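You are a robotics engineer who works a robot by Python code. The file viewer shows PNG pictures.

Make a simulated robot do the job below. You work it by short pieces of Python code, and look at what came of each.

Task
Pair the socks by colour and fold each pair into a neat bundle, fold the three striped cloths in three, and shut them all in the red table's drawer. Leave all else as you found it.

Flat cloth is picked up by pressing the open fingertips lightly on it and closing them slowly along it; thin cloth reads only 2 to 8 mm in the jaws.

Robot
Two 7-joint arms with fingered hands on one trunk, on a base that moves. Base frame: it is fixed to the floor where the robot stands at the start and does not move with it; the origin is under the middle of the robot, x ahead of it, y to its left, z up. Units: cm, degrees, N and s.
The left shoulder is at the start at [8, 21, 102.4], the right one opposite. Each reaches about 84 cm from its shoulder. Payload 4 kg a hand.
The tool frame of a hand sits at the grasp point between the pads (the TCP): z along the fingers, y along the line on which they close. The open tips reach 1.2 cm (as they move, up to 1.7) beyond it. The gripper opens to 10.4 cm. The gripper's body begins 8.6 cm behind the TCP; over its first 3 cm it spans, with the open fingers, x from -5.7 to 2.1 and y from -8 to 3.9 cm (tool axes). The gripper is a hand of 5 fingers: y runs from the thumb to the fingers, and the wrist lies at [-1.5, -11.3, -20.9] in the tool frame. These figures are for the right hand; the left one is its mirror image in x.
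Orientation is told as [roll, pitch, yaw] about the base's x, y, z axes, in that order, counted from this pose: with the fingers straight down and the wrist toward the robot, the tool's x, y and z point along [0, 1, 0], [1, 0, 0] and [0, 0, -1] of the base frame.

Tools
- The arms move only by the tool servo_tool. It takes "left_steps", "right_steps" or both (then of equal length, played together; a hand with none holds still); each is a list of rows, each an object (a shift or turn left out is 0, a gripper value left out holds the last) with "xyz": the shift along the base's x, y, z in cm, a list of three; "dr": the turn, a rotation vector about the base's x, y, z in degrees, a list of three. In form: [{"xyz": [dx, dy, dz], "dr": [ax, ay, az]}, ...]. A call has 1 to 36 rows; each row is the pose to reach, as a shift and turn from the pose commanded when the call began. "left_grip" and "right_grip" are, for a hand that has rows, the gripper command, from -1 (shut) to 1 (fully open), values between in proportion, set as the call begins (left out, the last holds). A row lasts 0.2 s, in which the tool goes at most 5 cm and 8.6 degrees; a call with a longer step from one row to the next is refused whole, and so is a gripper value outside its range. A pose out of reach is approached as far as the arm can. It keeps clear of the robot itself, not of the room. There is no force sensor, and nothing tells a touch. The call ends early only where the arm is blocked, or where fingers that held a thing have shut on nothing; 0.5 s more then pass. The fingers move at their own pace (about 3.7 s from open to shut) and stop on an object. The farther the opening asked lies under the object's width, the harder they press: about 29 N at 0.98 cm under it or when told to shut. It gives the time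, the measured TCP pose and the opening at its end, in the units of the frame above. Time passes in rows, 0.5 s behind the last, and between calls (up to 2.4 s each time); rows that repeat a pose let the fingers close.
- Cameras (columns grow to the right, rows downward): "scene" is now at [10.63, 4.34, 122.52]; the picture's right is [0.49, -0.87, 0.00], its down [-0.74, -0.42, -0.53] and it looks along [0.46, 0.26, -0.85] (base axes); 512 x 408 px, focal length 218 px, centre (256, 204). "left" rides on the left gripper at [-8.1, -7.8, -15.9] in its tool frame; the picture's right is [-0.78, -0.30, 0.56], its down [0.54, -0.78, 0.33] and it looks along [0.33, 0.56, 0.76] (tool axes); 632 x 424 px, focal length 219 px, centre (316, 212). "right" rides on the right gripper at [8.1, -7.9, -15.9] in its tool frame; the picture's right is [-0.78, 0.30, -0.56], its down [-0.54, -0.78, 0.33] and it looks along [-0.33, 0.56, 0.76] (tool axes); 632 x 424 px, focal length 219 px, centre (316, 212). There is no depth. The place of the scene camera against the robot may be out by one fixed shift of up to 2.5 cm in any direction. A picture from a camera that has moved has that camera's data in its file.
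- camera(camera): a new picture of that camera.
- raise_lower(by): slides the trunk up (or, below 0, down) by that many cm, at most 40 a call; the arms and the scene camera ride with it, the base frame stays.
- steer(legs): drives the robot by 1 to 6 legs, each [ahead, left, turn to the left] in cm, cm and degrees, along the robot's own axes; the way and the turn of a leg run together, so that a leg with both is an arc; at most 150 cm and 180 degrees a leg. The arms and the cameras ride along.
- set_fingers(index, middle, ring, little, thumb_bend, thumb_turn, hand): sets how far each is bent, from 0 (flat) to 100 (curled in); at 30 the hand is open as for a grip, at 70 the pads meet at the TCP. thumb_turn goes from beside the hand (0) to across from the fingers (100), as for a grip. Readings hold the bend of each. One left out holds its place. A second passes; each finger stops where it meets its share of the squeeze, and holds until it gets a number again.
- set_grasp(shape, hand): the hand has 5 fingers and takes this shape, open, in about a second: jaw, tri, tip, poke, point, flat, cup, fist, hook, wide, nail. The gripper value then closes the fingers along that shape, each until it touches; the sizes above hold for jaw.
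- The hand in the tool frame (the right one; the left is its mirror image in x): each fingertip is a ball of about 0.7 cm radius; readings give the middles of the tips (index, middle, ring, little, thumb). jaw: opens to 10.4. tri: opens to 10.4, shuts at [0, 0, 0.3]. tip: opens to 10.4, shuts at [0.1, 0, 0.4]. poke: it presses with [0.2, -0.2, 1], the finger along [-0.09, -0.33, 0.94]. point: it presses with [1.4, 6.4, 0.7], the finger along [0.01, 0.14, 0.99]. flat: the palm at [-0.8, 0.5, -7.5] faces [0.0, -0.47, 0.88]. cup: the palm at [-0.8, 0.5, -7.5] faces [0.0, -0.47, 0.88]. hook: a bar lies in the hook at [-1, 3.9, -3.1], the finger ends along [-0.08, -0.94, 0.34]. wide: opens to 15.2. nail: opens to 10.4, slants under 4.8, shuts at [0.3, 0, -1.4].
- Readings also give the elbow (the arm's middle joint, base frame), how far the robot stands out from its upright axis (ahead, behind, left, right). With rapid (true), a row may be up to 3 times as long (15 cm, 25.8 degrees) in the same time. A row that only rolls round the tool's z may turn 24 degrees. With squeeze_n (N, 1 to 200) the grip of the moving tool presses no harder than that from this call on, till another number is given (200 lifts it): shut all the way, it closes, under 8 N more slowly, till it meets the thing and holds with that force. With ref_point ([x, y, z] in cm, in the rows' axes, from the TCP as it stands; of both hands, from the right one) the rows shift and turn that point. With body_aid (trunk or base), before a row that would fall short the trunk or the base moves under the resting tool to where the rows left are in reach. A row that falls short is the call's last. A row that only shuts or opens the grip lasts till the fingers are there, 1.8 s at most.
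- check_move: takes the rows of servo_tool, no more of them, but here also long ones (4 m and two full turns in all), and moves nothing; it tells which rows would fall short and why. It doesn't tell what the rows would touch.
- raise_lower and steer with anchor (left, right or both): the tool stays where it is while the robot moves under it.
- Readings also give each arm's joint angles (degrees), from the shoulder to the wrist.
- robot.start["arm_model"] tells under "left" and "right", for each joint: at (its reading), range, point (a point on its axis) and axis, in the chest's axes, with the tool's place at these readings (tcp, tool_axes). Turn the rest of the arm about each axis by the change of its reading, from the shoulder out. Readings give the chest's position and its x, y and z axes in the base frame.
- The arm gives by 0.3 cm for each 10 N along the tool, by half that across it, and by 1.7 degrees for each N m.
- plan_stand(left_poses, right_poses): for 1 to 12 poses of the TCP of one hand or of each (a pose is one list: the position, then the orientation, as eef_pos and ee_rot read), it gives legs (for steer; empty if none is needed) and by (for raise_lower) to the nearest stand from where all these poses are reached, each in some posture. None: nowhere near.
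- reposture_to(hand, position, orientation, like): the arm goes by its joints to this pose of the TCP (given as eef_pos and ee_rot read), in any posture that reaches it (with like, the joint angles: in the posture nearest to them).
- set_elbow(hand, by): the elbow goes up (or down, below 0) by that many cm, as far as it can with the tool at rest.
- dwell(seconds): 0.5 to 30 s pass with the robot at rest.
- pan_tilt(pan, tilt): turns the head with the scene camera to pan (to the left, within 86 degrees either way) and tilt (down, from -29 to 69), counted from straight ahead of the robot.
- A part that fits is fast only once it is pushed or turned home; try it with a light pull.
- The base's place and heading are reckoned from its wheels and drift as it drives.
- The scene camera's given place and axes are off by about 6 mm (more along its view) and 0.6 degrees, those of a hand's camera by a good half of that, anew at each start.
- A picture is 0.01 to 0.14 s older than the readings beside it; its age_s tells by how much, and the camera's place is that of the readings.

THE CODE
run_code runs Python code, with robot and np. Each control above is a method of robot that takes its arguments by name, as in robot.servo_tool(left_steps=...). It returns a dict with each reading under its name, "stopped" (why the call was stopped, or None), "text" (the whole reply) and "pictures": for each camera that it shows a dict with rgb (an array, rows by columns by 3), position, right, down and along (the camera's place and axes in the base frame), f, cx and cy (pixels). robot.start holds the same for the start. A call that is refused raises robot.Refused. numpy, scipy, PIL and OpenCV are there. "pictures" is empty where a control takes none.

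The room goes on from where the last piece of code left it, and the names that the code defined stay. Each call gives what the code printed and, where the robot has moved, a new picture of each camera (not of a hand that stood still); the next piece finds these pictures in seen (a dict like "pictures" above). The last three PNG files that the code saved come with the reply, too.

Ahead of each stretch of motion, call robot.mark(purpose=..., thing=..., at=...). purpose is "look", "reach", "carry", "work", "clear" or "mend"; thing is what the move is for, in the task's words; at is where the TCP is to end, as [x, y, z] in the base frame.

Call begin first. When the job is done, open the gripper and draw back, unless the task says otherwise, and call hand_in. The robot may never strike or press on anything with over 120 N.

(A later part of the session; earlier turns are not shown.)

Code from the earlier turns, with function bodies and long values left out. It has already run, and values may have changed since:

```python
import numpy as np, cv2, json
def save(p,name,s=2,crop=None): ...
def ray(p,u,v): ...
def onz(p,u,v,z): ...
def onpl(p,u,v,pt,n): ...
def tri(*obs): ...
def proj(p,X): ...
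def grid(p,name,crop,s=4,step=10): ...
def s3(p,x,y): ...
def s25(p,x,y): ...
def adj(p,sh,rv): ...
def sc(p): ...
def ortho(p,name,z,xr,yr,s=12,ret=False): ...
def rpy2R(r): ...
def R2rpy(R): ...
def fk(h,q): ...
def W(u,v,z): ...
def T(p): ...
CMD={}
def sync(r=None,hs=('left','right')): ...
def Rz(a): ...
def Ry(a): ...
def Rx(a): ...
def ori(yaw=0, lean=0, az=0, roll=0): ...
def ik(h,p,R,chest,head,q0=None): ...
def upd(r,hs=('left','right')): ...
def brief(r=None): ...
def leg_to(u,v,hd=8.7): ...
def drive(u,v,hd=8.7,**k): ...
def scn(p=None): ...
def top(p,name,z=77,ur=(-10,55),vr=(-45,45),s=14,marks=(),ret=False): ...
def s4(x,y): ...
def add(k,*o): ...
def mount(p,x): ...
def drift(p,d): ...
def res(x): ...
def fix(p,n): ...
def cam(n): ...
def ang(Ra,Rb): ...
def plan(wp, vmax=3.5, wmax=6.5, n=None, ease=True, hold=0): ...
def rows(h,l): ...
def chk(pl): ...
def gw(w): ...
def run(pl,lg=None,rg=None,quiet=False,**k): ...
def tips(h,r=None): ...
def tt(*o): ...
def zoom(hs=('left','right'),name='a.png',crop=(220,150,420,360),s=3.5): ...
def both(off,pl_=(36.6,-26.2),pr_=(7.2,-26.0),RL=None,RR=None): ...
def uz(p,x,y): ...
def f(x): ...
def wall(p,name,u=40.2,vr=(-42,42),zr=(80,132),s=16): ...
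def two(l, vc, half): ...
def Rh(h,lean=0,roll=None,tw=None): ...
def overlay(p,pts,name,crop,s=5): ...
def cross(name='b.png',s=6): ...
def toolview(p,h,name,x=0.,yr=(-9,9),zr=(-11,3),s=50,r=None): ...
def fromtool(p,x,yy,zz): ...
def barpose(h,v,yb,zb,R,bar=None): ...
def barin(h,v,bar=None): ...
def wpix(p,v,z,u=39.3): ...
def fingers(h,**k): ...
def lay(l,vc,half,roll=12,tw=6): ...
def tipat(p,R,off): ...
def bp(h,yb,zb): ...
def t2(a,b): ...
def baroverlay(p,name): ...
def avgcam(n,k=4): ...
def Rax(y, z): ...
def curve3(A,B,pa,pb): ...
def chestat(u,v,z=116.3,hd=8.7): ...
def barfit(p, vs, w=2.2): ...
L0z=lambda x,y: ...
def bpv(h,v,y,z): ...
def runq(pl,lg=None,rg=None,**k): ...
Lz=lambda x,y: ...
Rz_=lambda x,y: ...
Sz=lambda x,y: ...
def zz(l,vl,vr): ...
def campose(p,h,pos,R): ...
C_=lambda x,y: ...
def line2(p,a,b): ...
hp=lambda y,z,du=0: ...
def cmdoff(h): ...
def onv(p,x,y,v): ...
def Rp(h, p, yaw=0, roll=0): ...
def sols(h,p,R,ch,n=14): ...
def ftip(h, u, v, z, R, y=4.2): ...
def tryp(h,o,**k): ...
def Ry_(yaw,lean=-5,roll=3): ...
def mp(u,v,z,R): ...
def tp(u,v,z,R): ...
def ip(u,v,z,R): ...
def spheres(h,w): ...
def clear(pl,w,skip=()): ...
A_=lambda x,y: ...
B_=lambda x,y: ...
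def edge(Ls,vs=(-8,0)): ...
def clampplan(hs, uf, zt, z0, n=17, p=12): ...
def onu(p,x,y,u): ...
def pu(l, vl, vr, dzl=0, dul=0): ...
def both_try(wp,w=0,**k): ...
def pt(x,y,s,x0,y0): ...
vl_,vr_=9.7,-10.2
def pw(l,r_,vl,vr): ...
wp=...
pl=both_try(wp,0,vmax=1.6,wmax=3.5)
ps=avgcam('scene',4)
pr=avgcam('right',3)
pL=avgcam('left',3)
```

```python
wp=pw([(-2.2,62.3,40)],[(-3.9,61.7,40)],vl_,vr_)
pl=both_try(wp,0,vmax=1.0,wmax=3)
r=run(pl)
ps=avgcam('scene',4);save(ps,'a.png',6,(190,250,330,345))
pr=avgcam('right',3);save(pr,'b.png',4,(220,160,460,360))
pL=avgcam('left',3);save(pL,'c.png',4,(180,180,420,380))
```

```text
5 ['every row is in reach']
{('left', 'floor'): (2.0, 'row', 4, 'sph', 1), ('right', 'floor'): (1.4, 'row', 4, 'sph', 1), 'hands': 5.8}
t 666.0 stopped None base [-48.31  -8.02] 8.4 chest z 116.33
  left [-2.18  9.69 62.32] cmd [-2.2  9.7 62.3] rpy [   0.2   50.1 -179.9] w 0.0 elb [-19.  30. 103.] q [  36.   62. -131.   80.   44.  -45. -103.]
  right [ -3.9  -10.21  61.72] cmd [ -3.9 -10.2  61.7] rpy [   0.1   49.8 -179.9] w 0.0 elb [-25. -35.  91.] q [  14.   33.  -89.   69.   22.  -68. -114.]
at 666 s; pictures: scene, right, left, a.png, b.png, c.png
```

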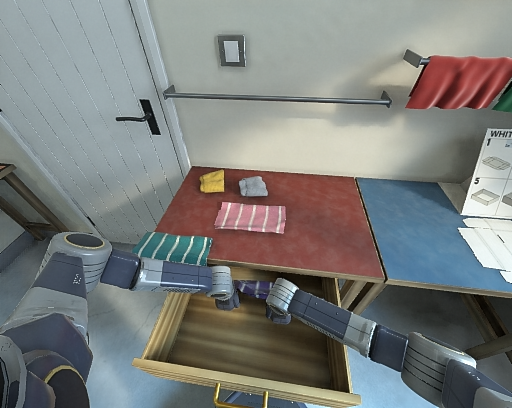

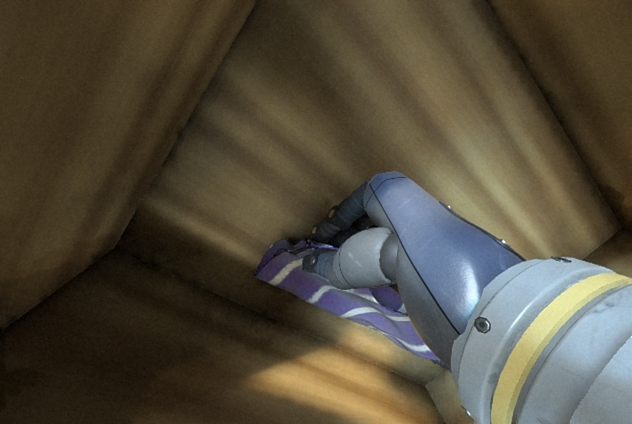

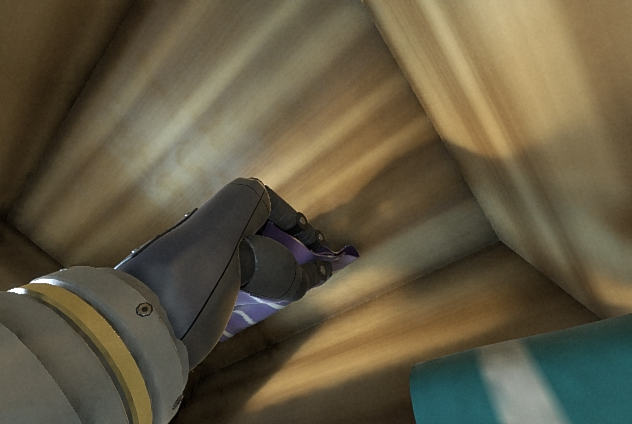

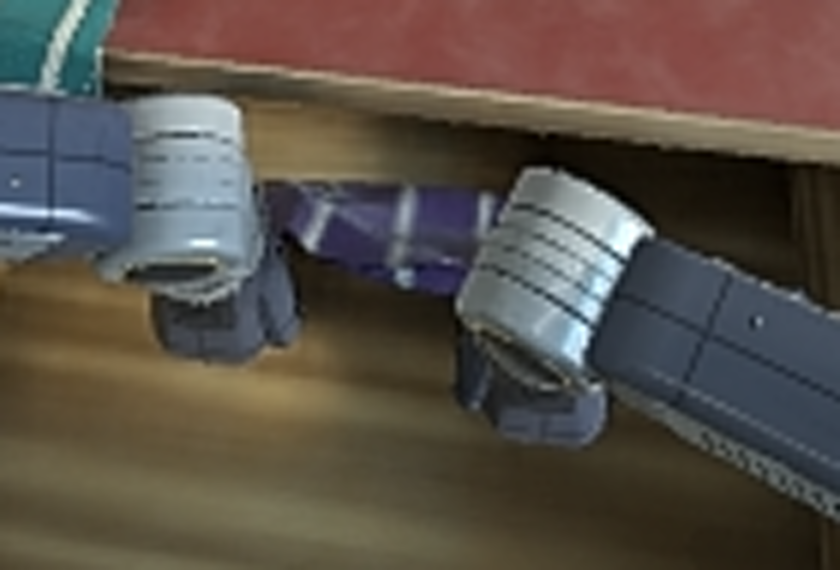

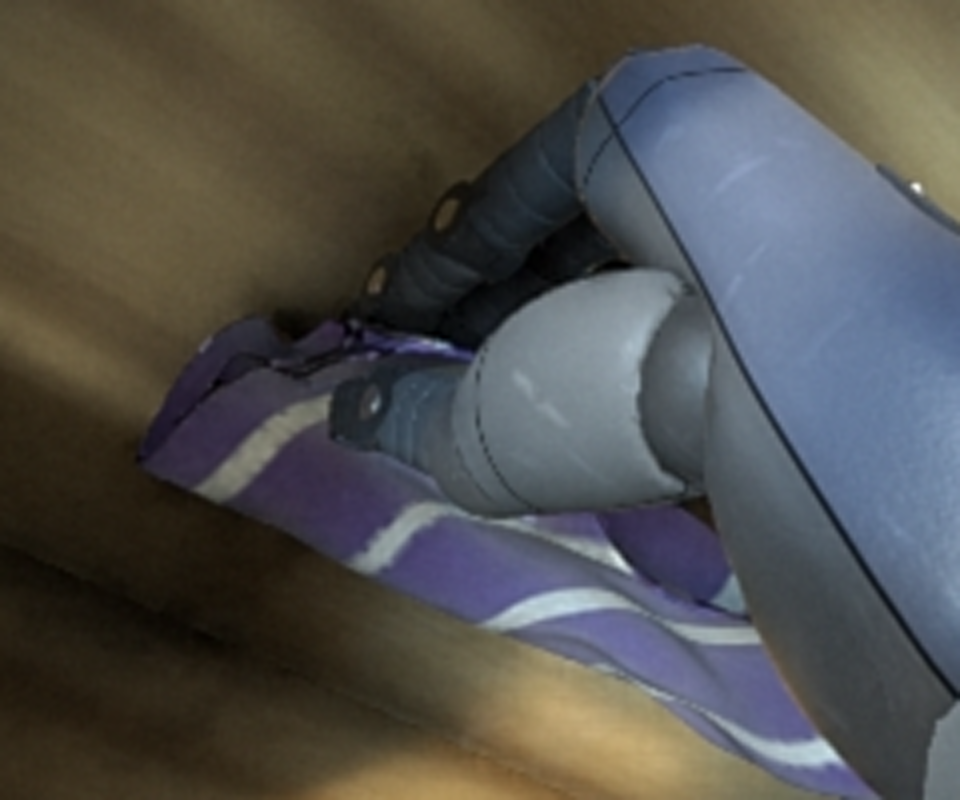

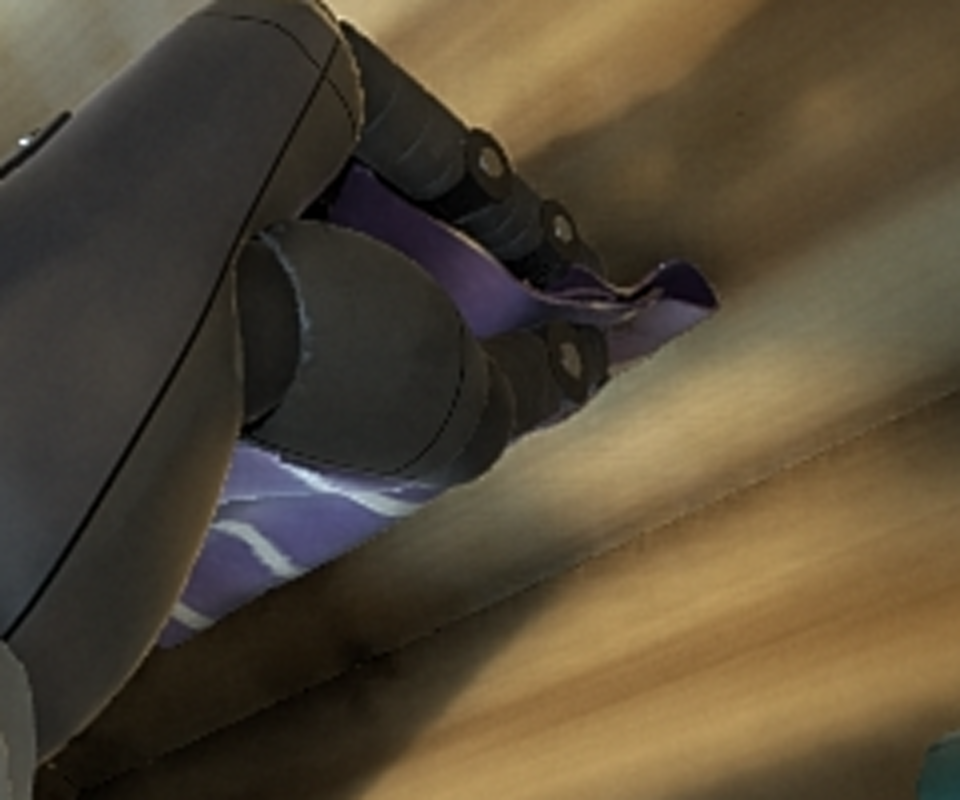

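```python
z=58.7
print([T(onz(pr,*pt(x,y,4,220,160),z)).round(1) for x,y in [(138,460),(245,318),(208,498),(360,572),(495,630),(600,672),(780,765)]])
print([T(onz(pL,*pt(x,y,4,180,180),z)).round(1) for x,y in [(718,305),(670,262),(405,515),(295,575),(200,630)]])
print([T(onz(ps,*pt(x,y,6,190,250),z)).round(1) for x,y in [(290,181),(408,186),(488,192)]])
```

```text
[array([  2.9, -12.7,  58.7]), array([ -2.1, -12.9,  58.7]), array([  3. , -10.6,  58.7]), array([ 2.9, -5.5, 58.7]), array([ 2.6, -0.5, 58.7]), array([ 2.2,  3.7, 58.7]), array([ 2.2, 12.8, 58.7])]
[array([ 2.4, 11.4, 58.7]), array([ 0.7, 11.1, 58.7]), array([ 3.6, -1.1, 58.7]), array([ 3.7, -6.3, 58.7]), array([  3.8, -11.4,  58.7])]
[array([ 2.1,  7.3, 58.7]), array([ 2.7, -0.3, 58.7]), array([ 2.9, -5.4, 58.7])]
at 666 s; pictures: none, as the robot has not moved
```

```python
def relplan(du,dz,dp,p0,n=11,hs=('left','right')):
    o={}
    s=np.array([0.0,.02,.08,.18,.31,.46,.61,.75,.87,.96,1.0])
    for h in hs:
        t=T(CMD[h][0]);d=du[h] if isinstance(du,dict) else du
        o[h]=[(W(t[0]+d*x,t[1],t[2]+dz*min(1,x*3)),Rp(h,p0+dp*x)) for x in s]
    return o
pl=relplan({'left':-9,'right':-7.5},.35,6,40)
c=robot.check_move(**{h+'_steps':rows(h,l) for h,l in pl.items()});print(c['text'][:200]);clear(pl,3.6)
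```

```text
every row is in reach
left fingertips at the last pose, as now bent (base frame): [[32.6, 33.7, 62.1], [33.1, 31.8, 62.2], [33.1, 30.3, 62.7], [29.6, 28.2, 60.7], [33.7, 33.3, 63.3]]
right fingertips 
{('left', 'floor'): (0.9, 'row', 0, 'sph', 1), ('right', 'floor'): (0.3, 'row', 0, 'sph', 1), 'hands': 5.7}
at 666 s; pictures: scene
```

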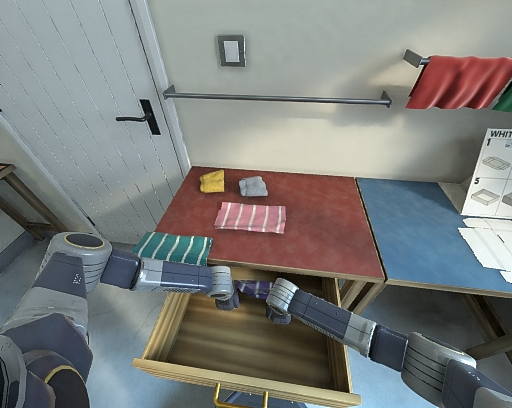

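```python
robot.mark(purpose="clear",thing="folded purple cloth",at=list(pl['right'][-1][0]))
r=run(pl,gw(3.4),gw(3.4))
ps=avgcam('scene',4);save(ps,'a.png',6,(190,250,330,345))
pr=avgcam('right',3);save(pr,'b.png',3,(180,160,480,424))
pL=avgcam('left',3);save(pL,'c.png',3,(150,160,450,424))
```

```text
t 669.2 stopped None base [-48.31  -8.02] 8.4 chest z 116.33
  left [-11.22   9.69  62.64] cmd [-11.2    9.7   62.65] rpy [  0.2  44.2 180. ] w 3.53 elb [-21.  32. 103.] q [  43.   61. -138.   93.   40.  -50.  -96.]
  right [-11.37 -10.25  62.14] cmd [-11.4  -10.2   62.05] rpy [  0.   43.8 179.9] w 3.43 elb [-29. -36.  90.] q [  24.   27.  -96.   80.   21.  -75. -112.]
at 669 s; pictures: scene, right, left, a.png, b.png, c.png
```

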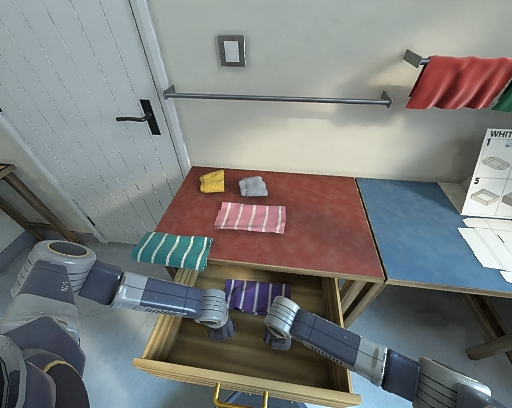

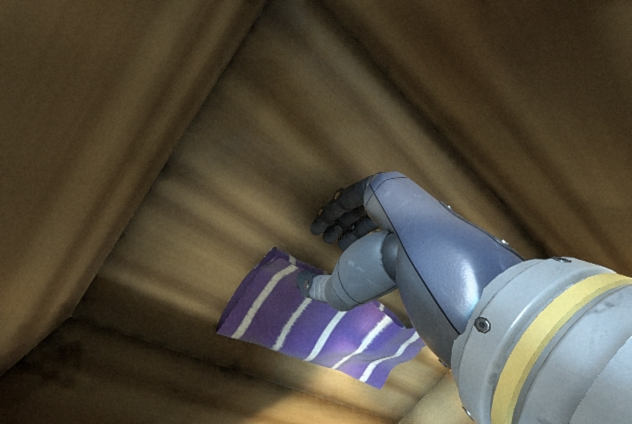

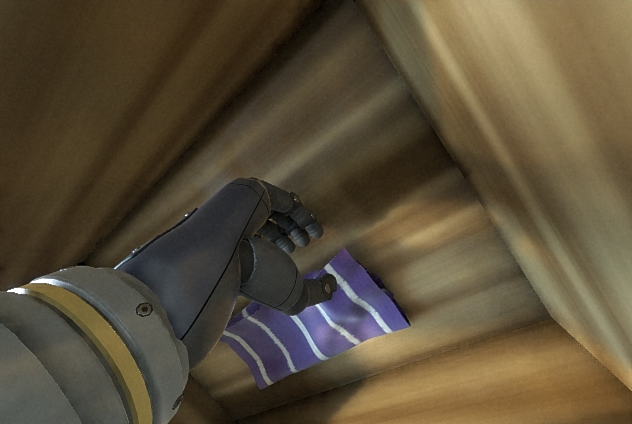

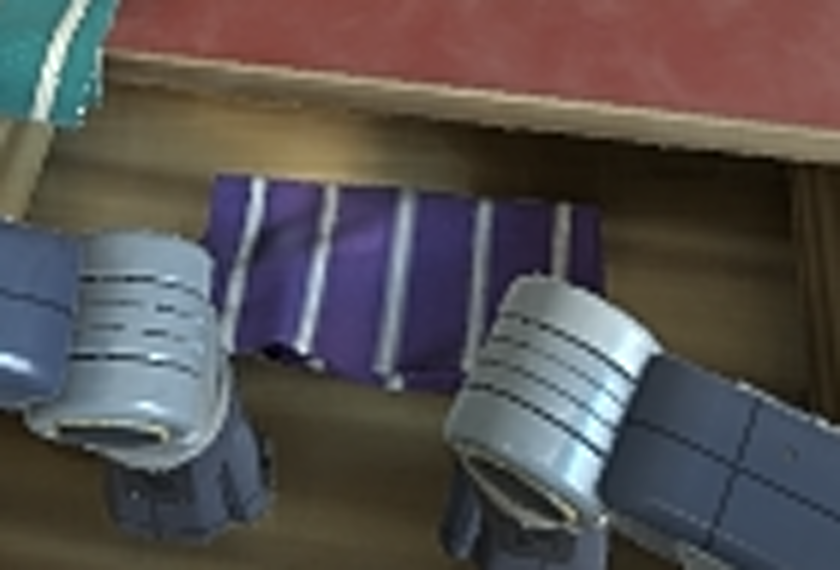

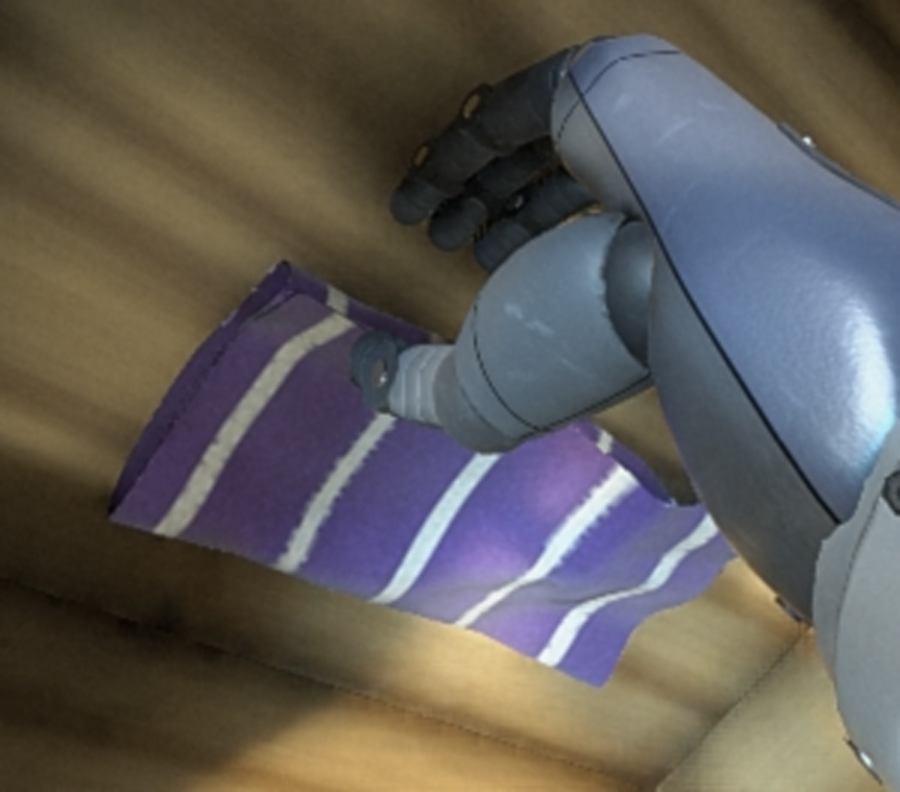

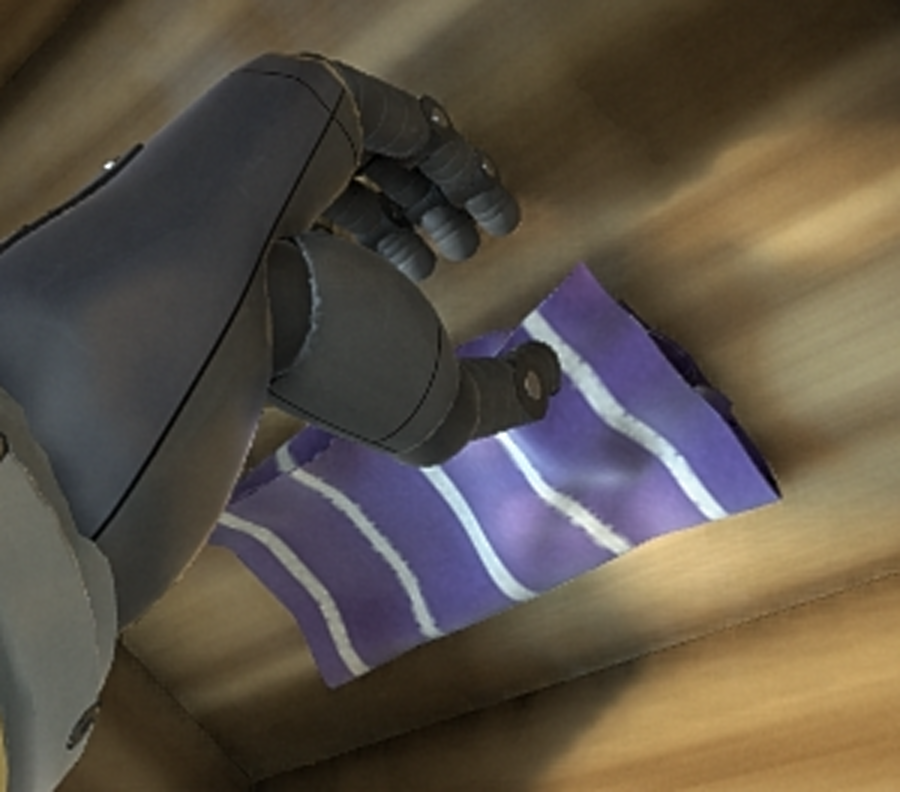

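```python
top(pr,'a.png',59,(-14,9),(-18,16),24);top(pL,'b.png',59.3,(-14,9),(-18,16),24)
top(ps,'c.png',78.4,(-10,30),(-12,44),16)
def seqcheck(seqL,seqR,du,dv,dz=0):
    o={}
    for h,s in (('left',seqL),('right',seqR)):
        if s: o[h+'_steps']=rows(h,[(W(u-du,v-dv,z-dz),Rp(h,p)) for u,v,z,p in s])
    c=robot.check_move(**o);print(du,dv,dz,[x[:330] for x in c['text'].split('\n') if 'fingertips' not in x])
base=[(-13,0,82,14),(-8,0,76.6,12),(-2.2,0,76.6,12),(-3.7,0,78.6,12),(-6.5,-1.5,83,18),(-10,-13,86,24),(-13,-26,80,26),(-12,-27.8,69,30),(-13,-27.8,63,45),(-16,-27.8,62,55),(-19.5,-27.8,62,62)]
for dv in (18,21,24):
    seqcheck([(-13,12+dv,75,30)]+[(u,37.8+v,z,p) for u,v,z,p in base],[(-13,-8+dv,75,30)]+[(u,17.5+v,z,p) for u,v,z,p in base],0,dv)
```

```text
0 18 0 ['every row is in reach']
0 21 0 ['left hand would fall short: row 2 (row 2: joint 3 at its end (1 is at the shoulder); short by 1.4 cm and 3.0 degrees; the last pose is in reach with the trunk moved by -30.0 cm; with body_aid the robot looks for a place from which the rows are in reach)']
0 24 0 ['left hand would fall short: row 2 (row 2: joint 3 at its end (1 is at the shoulder); short by 1.3 cm and 3.0 degrees; the last pose is in reach with the trunk moved by -35.0 cm; with body_aid the robot looks for a place from which the rows are in reach)']
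at 669 s; pictures: scene, a.png, b.png, c.png
```

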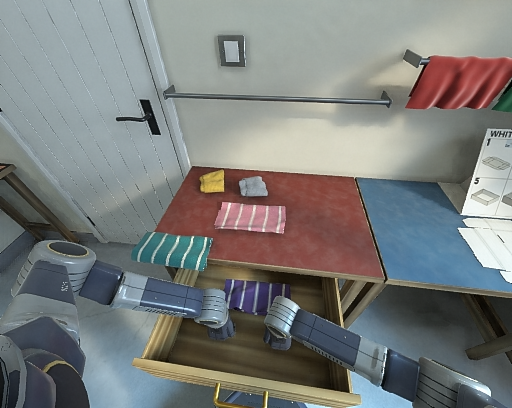

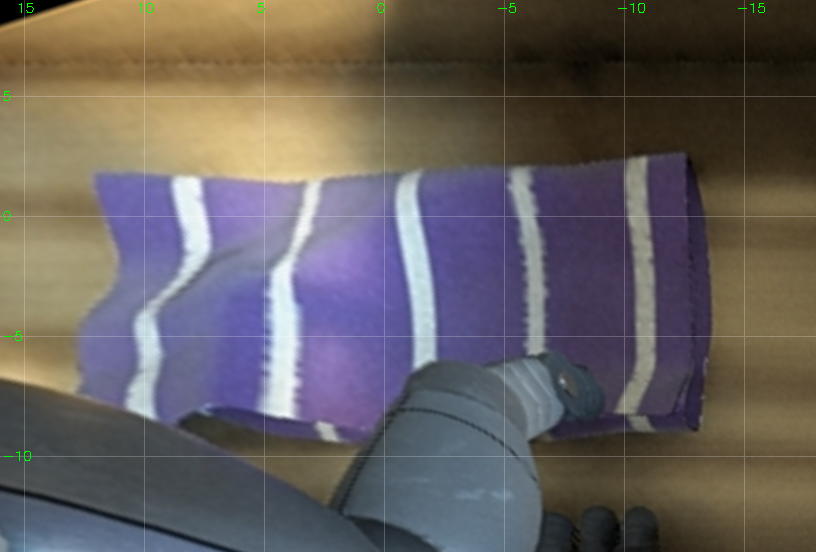

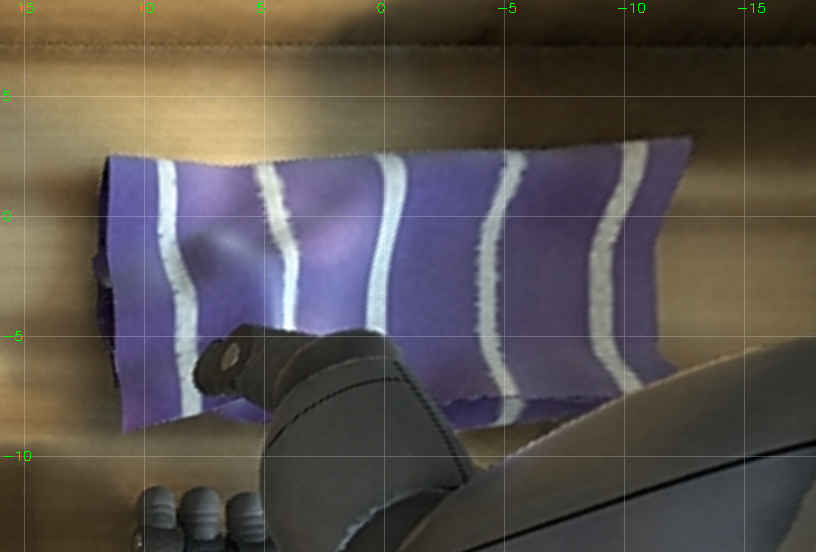

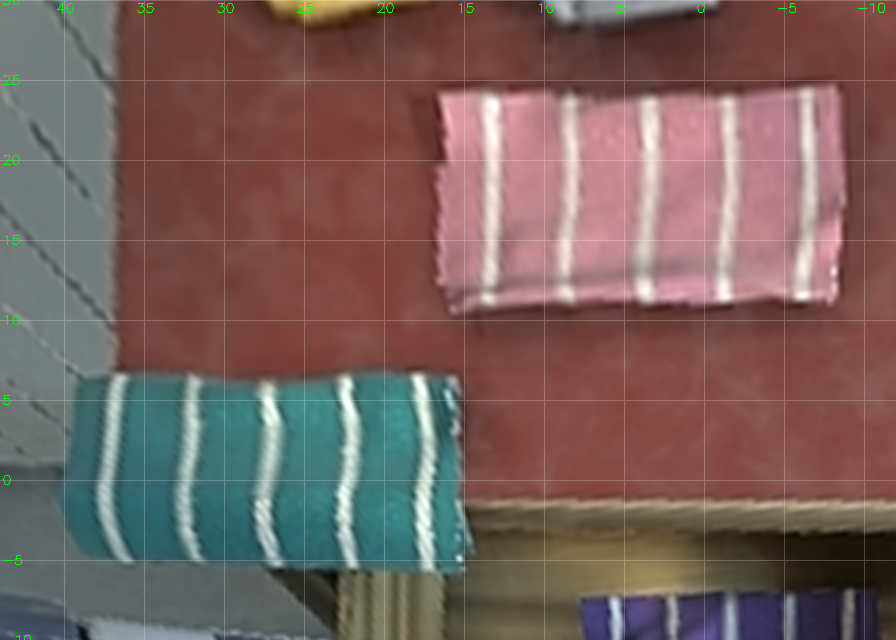

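```python
wp={'left':[((-12.5,12,71),Rp('left',32)),((-12,19.6,82),Rp('left',15))],'right':[((-12.5,-8,71),Rp('right',32)),((-12,-0.7,82),Rp('right',15))]}
pl=both_try(wp,8.5,vmax=3.2,wmax=5)
```

```text
10 ['every row is in reach']
{('left', 'floor'): (0.8, 'row', 0, 'sph', 0), ('right', 'floor'): (0.2, 'row', 0, 'sph', 0), 'hands': 5.7}
at 669 s; pictures: scene
```

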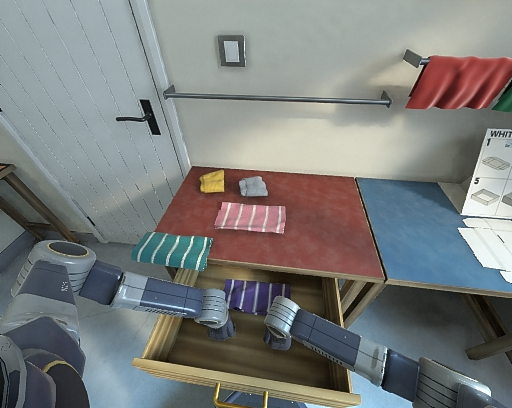

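```python
robot.mark(purpose="reach",thing="folded teal cloth",at=list(W(-2.2,17.3,76.6)))
r=run(pl,gw(8.5),gw(8.5))
r=drive(-48.3,10);sync(r);brief(r)
ps=avgcam('scene',4);top(ps,'a.png',78.4,(-10,30),(-12,44),16)
pr=avgcam('right',3);save(pr,'b.png',2)
pL=avgcam('left',3);save(pL,'c.png',2)
```

```text
t 672.4 stopped None base [-48.31  -8.02] 8.4 chest z 116.33
  left [-12.03  19.62  81.99] cmd [-12.   19.6  82. ] rpy [ -0.3  74.9 179.7] w 8.55 elb [-40.  43. 112.] q [  88.   78. -147.  130.   -7.  -52.  -90.]
  right [-11.97  -0.71  82.02] cmd [-12.   -0.7  82. ] rpy [ -0.1  74.9 180. ] w 8.51 elb [-24. -28.  92.] q [ -10.   34.  -83.   98.   -4. -104.  -89.]
t 674.6 stopped None base [-48.41  10.03] 8.7 chest z 116.33
  left [-12.04  37.68  82.01] cmd [-12.04  37.68  82.01] rpy [ -0.5  74.9 179.8] w 8.55 elb [-40.  61. 112.] q [  88.   78. -147.  130.   -7.  -52.  -90.]
  right [-11.9   17.32  81.99] cmd [-11.9   17.32  81.99] rpy [  -0.2   74.9 -179.9] w 8.51 elb [-23. -10.  92.] q [ -10.   34.  -83.   98.   -4. -104.  -89.]
at 675 s; pictures: scene, right, left, a.png, b.png, c.png
```

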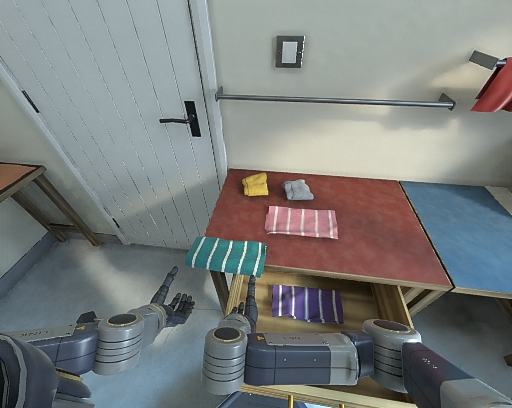

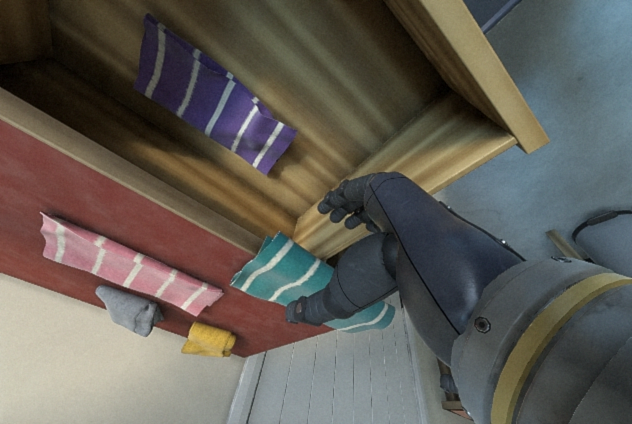

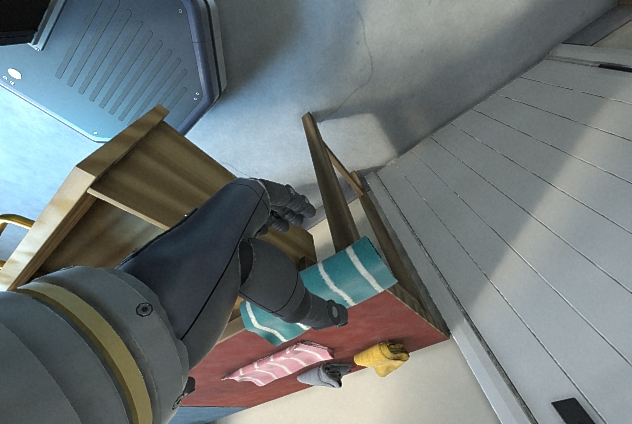

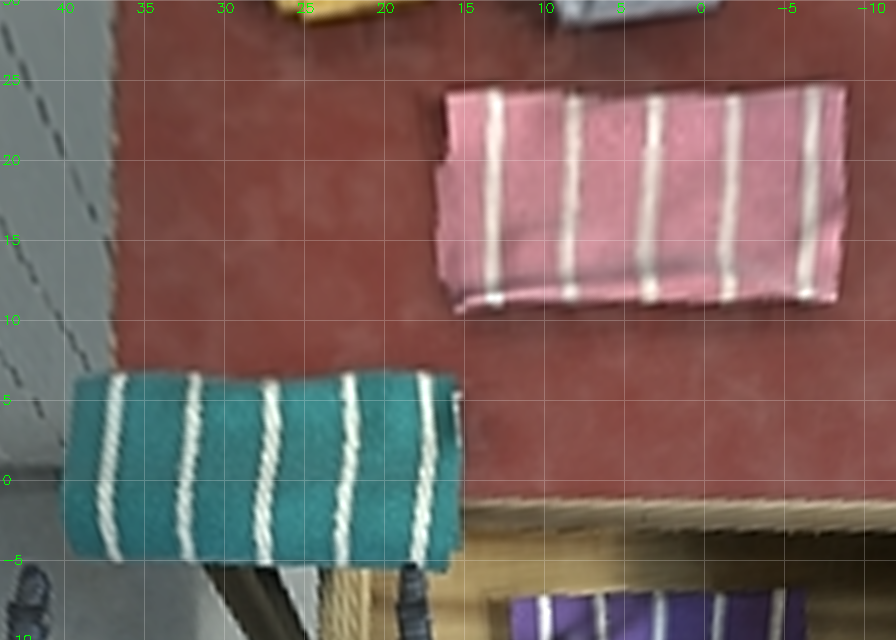

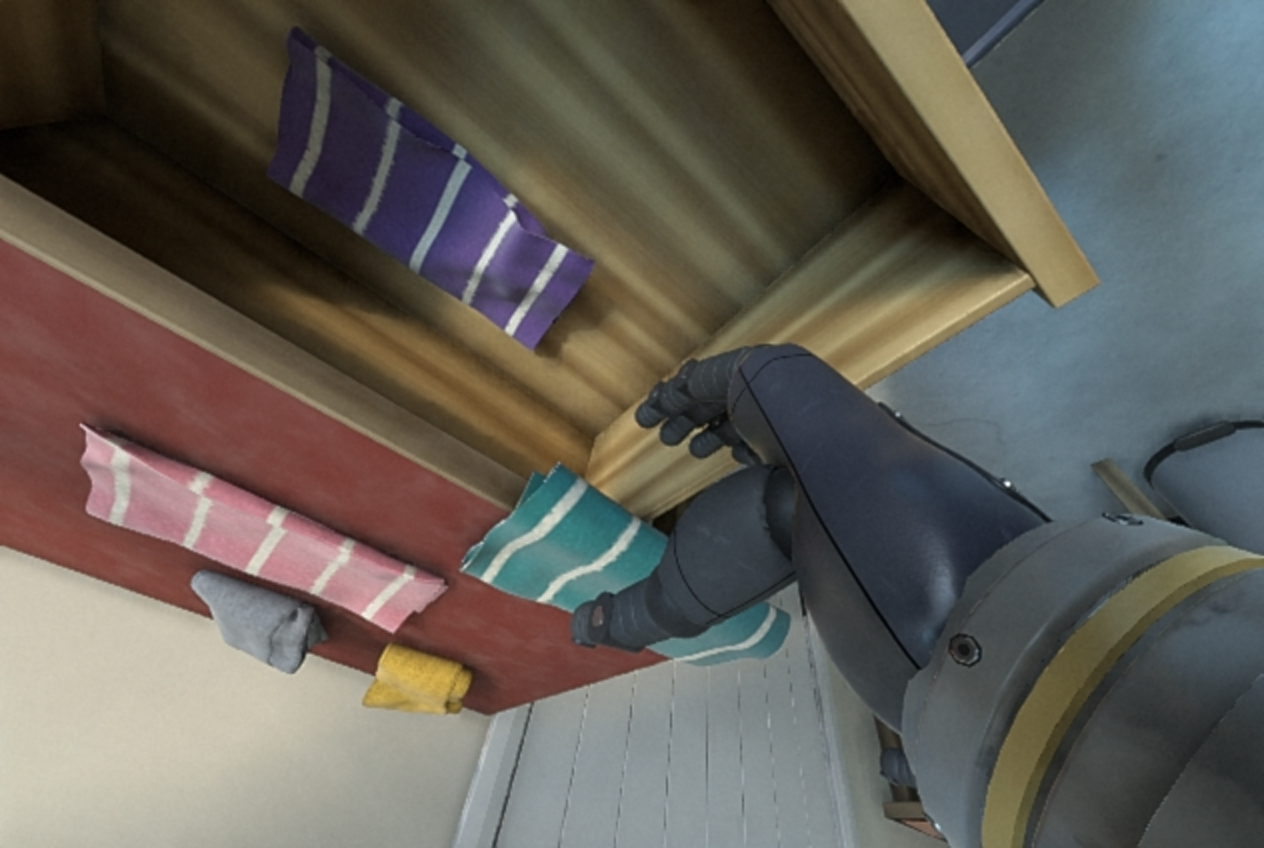

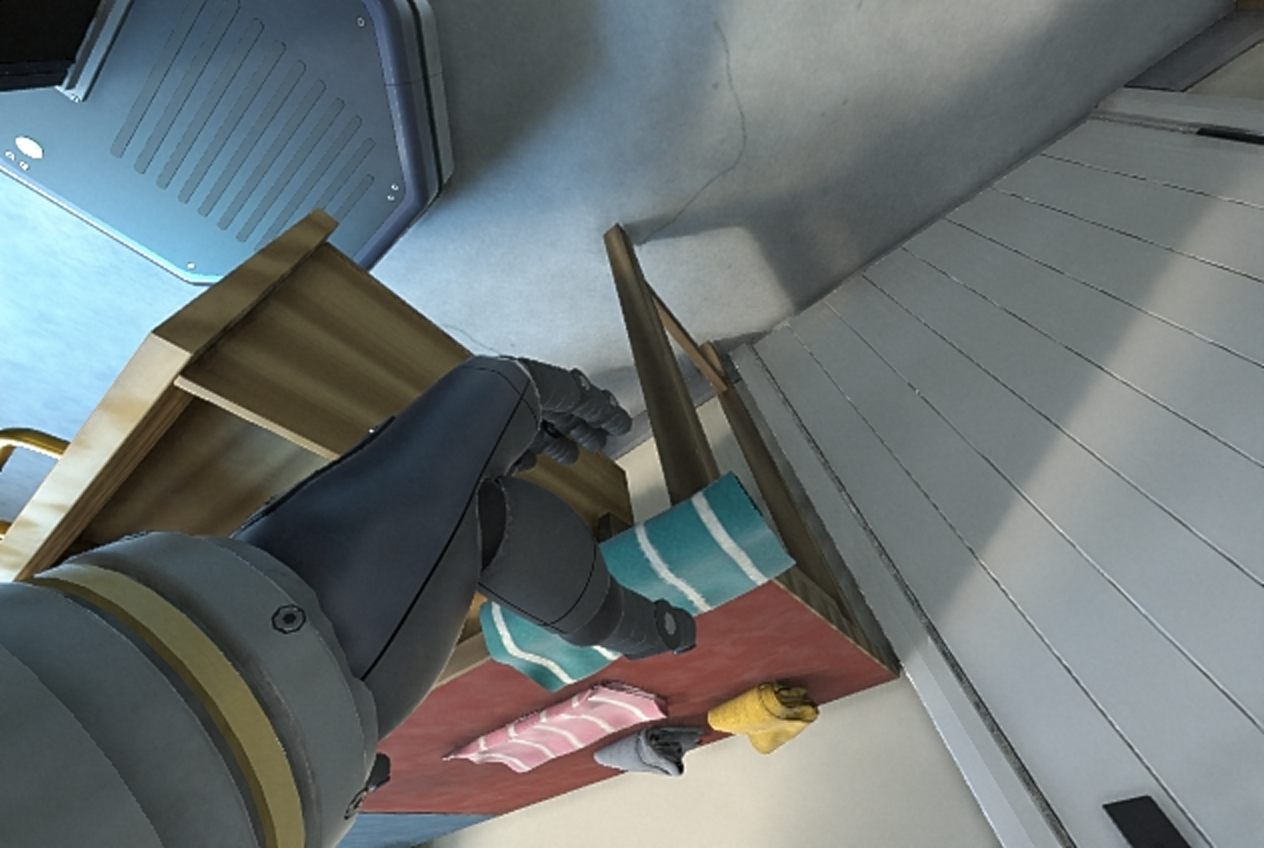

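```python
save(pr,'a.png',6,(215,205,355,325));save(pL,'b.png',6,(280,220,420,330));save(ps,'c.png',9,(180,228,280,290))
print(T(onz(pr,600,240,0)),T(onz(pr,550,233,0)))
```

```text
[-40.57 166.28   0.  ] [-26.76 146.47   0.  ]
at 675 s; pictures: a.png, b.png, c.png
```

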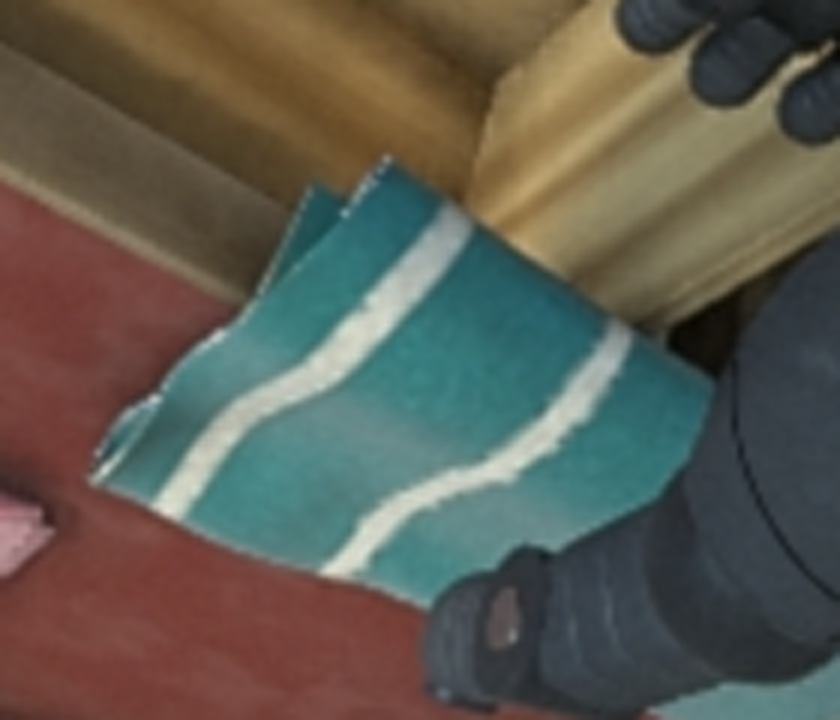

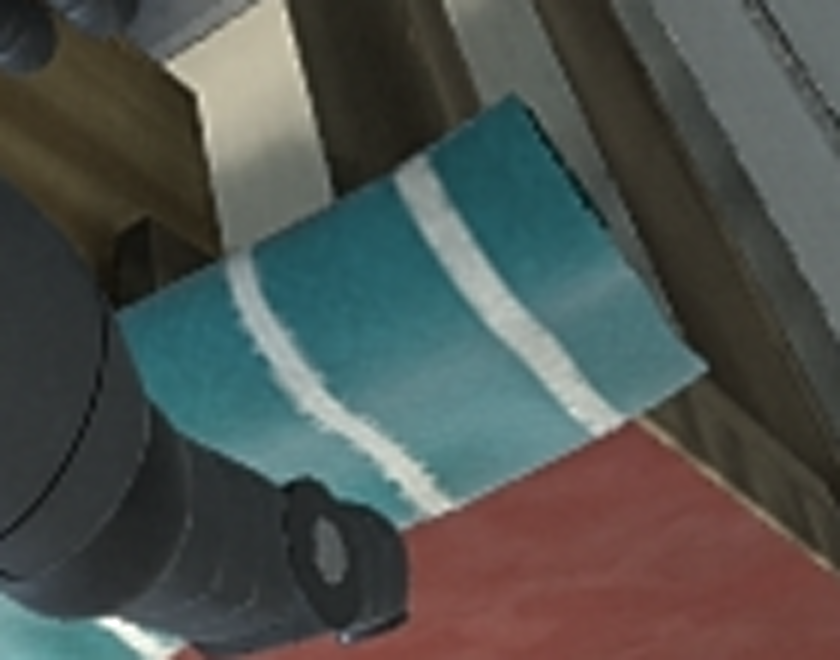

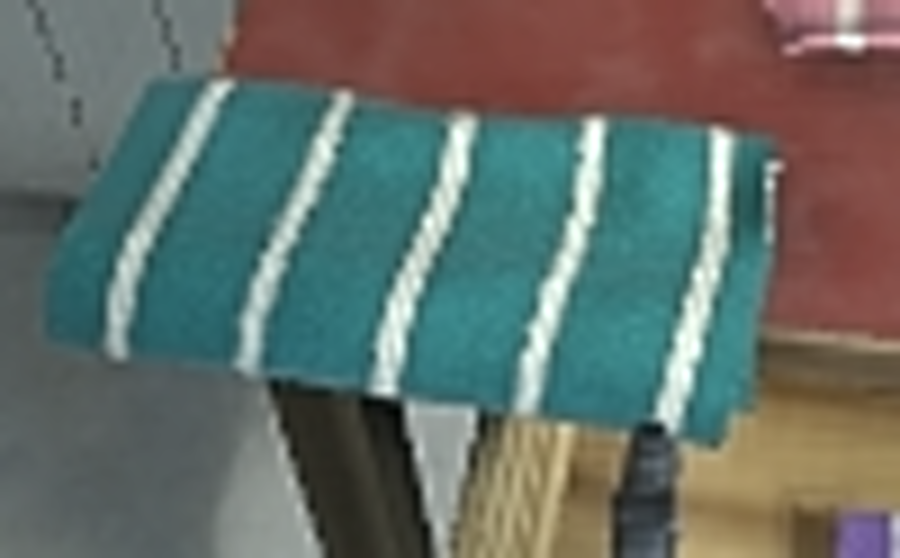

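```python
A=lambda x,y:(pr,*pt(x,y,6,215,205));B=lambda x,y:(pL,*pt(x,y,6,280,220));C=lambda x,y:(ps,*pt(x,y,9,180,228))
for nm,o in [('R near corner',(A(388,157),C(722,447))),('R inner corner',(A(313,187),C(752,407))),('R stripe1 near',(A(458,215),C(668,432))),('R stripe2 near',(A(620,325),C(525,412))),('R stripe1 far',(A(170,515),C(722,130))),('R far corner',(A(92,480),C(775,135))),
  ('L near corner',(B(515,95),C(50,338))),('L stripe1 near',(B(412,165),C(118,358))),('L stripe2 near',(B(240,253),C(248,372))),('L far corner',(B(708,370),C(155,78))),('L stripe1 far',(B(610,428),C(222,82)))]:
    x,e=tt(*o);print(nm,x.round(1),e)
# table edge in each hand camera
print([T(onz(pr,*pt(x,y,6,215,205),78.1)).round(1) for x,y in [(0,182),(225,315)]],[T(onz(pr,x/2,y/2,78.1)).round(1) for x,y in [(0,238),(250,375)]])
print([onu(pr,x/2,y/2,-1.85).round(1) for x,y in [(0,175),(250,315)]])
print('left table edge',[T(onz(pL,x/2,y/2,78.1)).round(1) for x,y in [(772,580),(895,680),(440,682)]])
print('wall top R cam',[T(onz(pr,x/2,y/2,74.3)).round(1) for x,y in [(1028,272),(870,372),(1033,288),(870,388)]])
print('wall top L cam',[T(onz(pL,x/2,y/2,74.3)).round(1) for x,y in [(178,386),(330,463),(185,375),(340,455)]])
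```

```text
R near corner [-3.7 16.1 74.5] [0.16, 0.16]
R inner corner [-2.5 15.2 75.4] [0.2, 0.2]
R stripe1 near [-3.6 18.1 74.9] [0.07, 0.07]
R stripe2 near [-3.4 23.1 75. ] [0.16, 0.16]
R stripe1 far [ 6.  17.3 79.4] [0.13, 0.13]
R far corner [ 6.  15.3 79.4] [0.19, 0.19]
L near corner [-3.5 40.1 76.4] [0.09, 0.09]
L stripe1 near [-4.  37.5 76.8] [0.29, 0.29]
L stripe2 near [-3.9 32.9 76.5] [0.21, 0.21]
L far corner [ 6.4 39.3 78.7] [0.21, 0.21]
L stripe1 far [ 6.2 36.5 79. ] [0.17, 0.17]
[array([-1. ,  9.5, 78.1]), array([-0.7, 14.8, 78.1])] [array([ -1.1, -10.8,  78.1]), array([-0.9, -0.5, 78.1])]
[array([ -1.9, -12.9,  75.8]), array([-1.9, -2.5, 75.5])]
left table edge [array([ 8.9, 36.6, 78.1]), array([51.4, 35.8, 78.1]), array([-0.3,  7.5, 78.1])]
wall top R cam [array([-27.8,  23.7,  74.3]), array([-21. ,  23.7,  74.3]), array([-27.6,  24.5,  74.3]), array([-20.4,  24.6,  74.3])]
wall top L cam [array([-27.1,  23. ,  74.3]), array([-19.7,  22.7,  74.3]), array([-27.1,  23.9,  74.3]), array([-19.6,  23.6,  74.3])]
at 675 s; pictures: none, as the robot has not moved
```

```python
vL,vR=37.7,17.7
wp=pw([(-9.5,77.8,12),(-6.5,76.7,12),(-2.2,76.7,12)],[(-9.5,77.6,12),(-6.5,76.5,12),(-2.2,76.5,12)],vL,vR)
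pl=both_try(wp,8.5,vmax=2.2,wmax=4)
```

```text
8 ['every row is in reach']
{('left', 'top'): (2.6, 'row', 7, 'sph', 21), ('right', 'wallL'): (0.8, 'row', 7, 'sph', 19), ('right', 'top'): (2.4, 'row', 7, 'sph', 21), 'hands': 5.8}
at 675 s; pictures: scene
```

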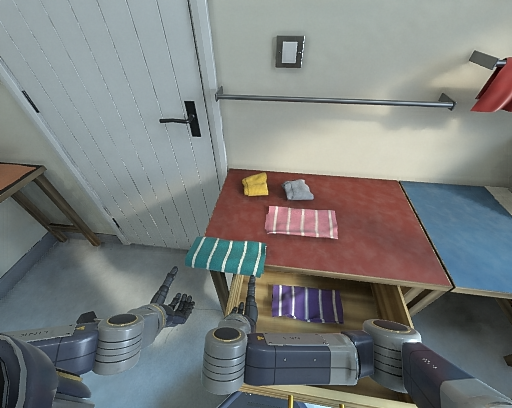

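```python
r=run(pl)
ps=avgcam('scene',4);save(ps,'c.png',8,(170,228,290,310))
pr=avgcam('right',3);save(pr,'a.png',4,(220,160,440,350))
pL=avgcam('left',3);save(pL,'b.png',4,(200,160,420,350))
```

```text
t 676.7 stopped None base [-48.41  10.03] 8.7 chest z 116.3
  left [-2.22 37.74 76.7 ] cmd [-2.2 37.7 76.7] rpy [   0.4   77.9 -179.6] w 8.55 elb [-36.  58. 105.] q [  78.   65. -134.  109.    0.  -45.  -99.]
  right [-2.21 17.74 76.55] cmd [-2.2 17.7 76.5] rpy [  0.   77.9 180. ] w 8.51 elb [-22. -11.  92.] q [ -7.  38. -83.  80.  -3. -84. -91.]
at 677 s; pictures: scene, right, left, c.png, a.png, b.png
```

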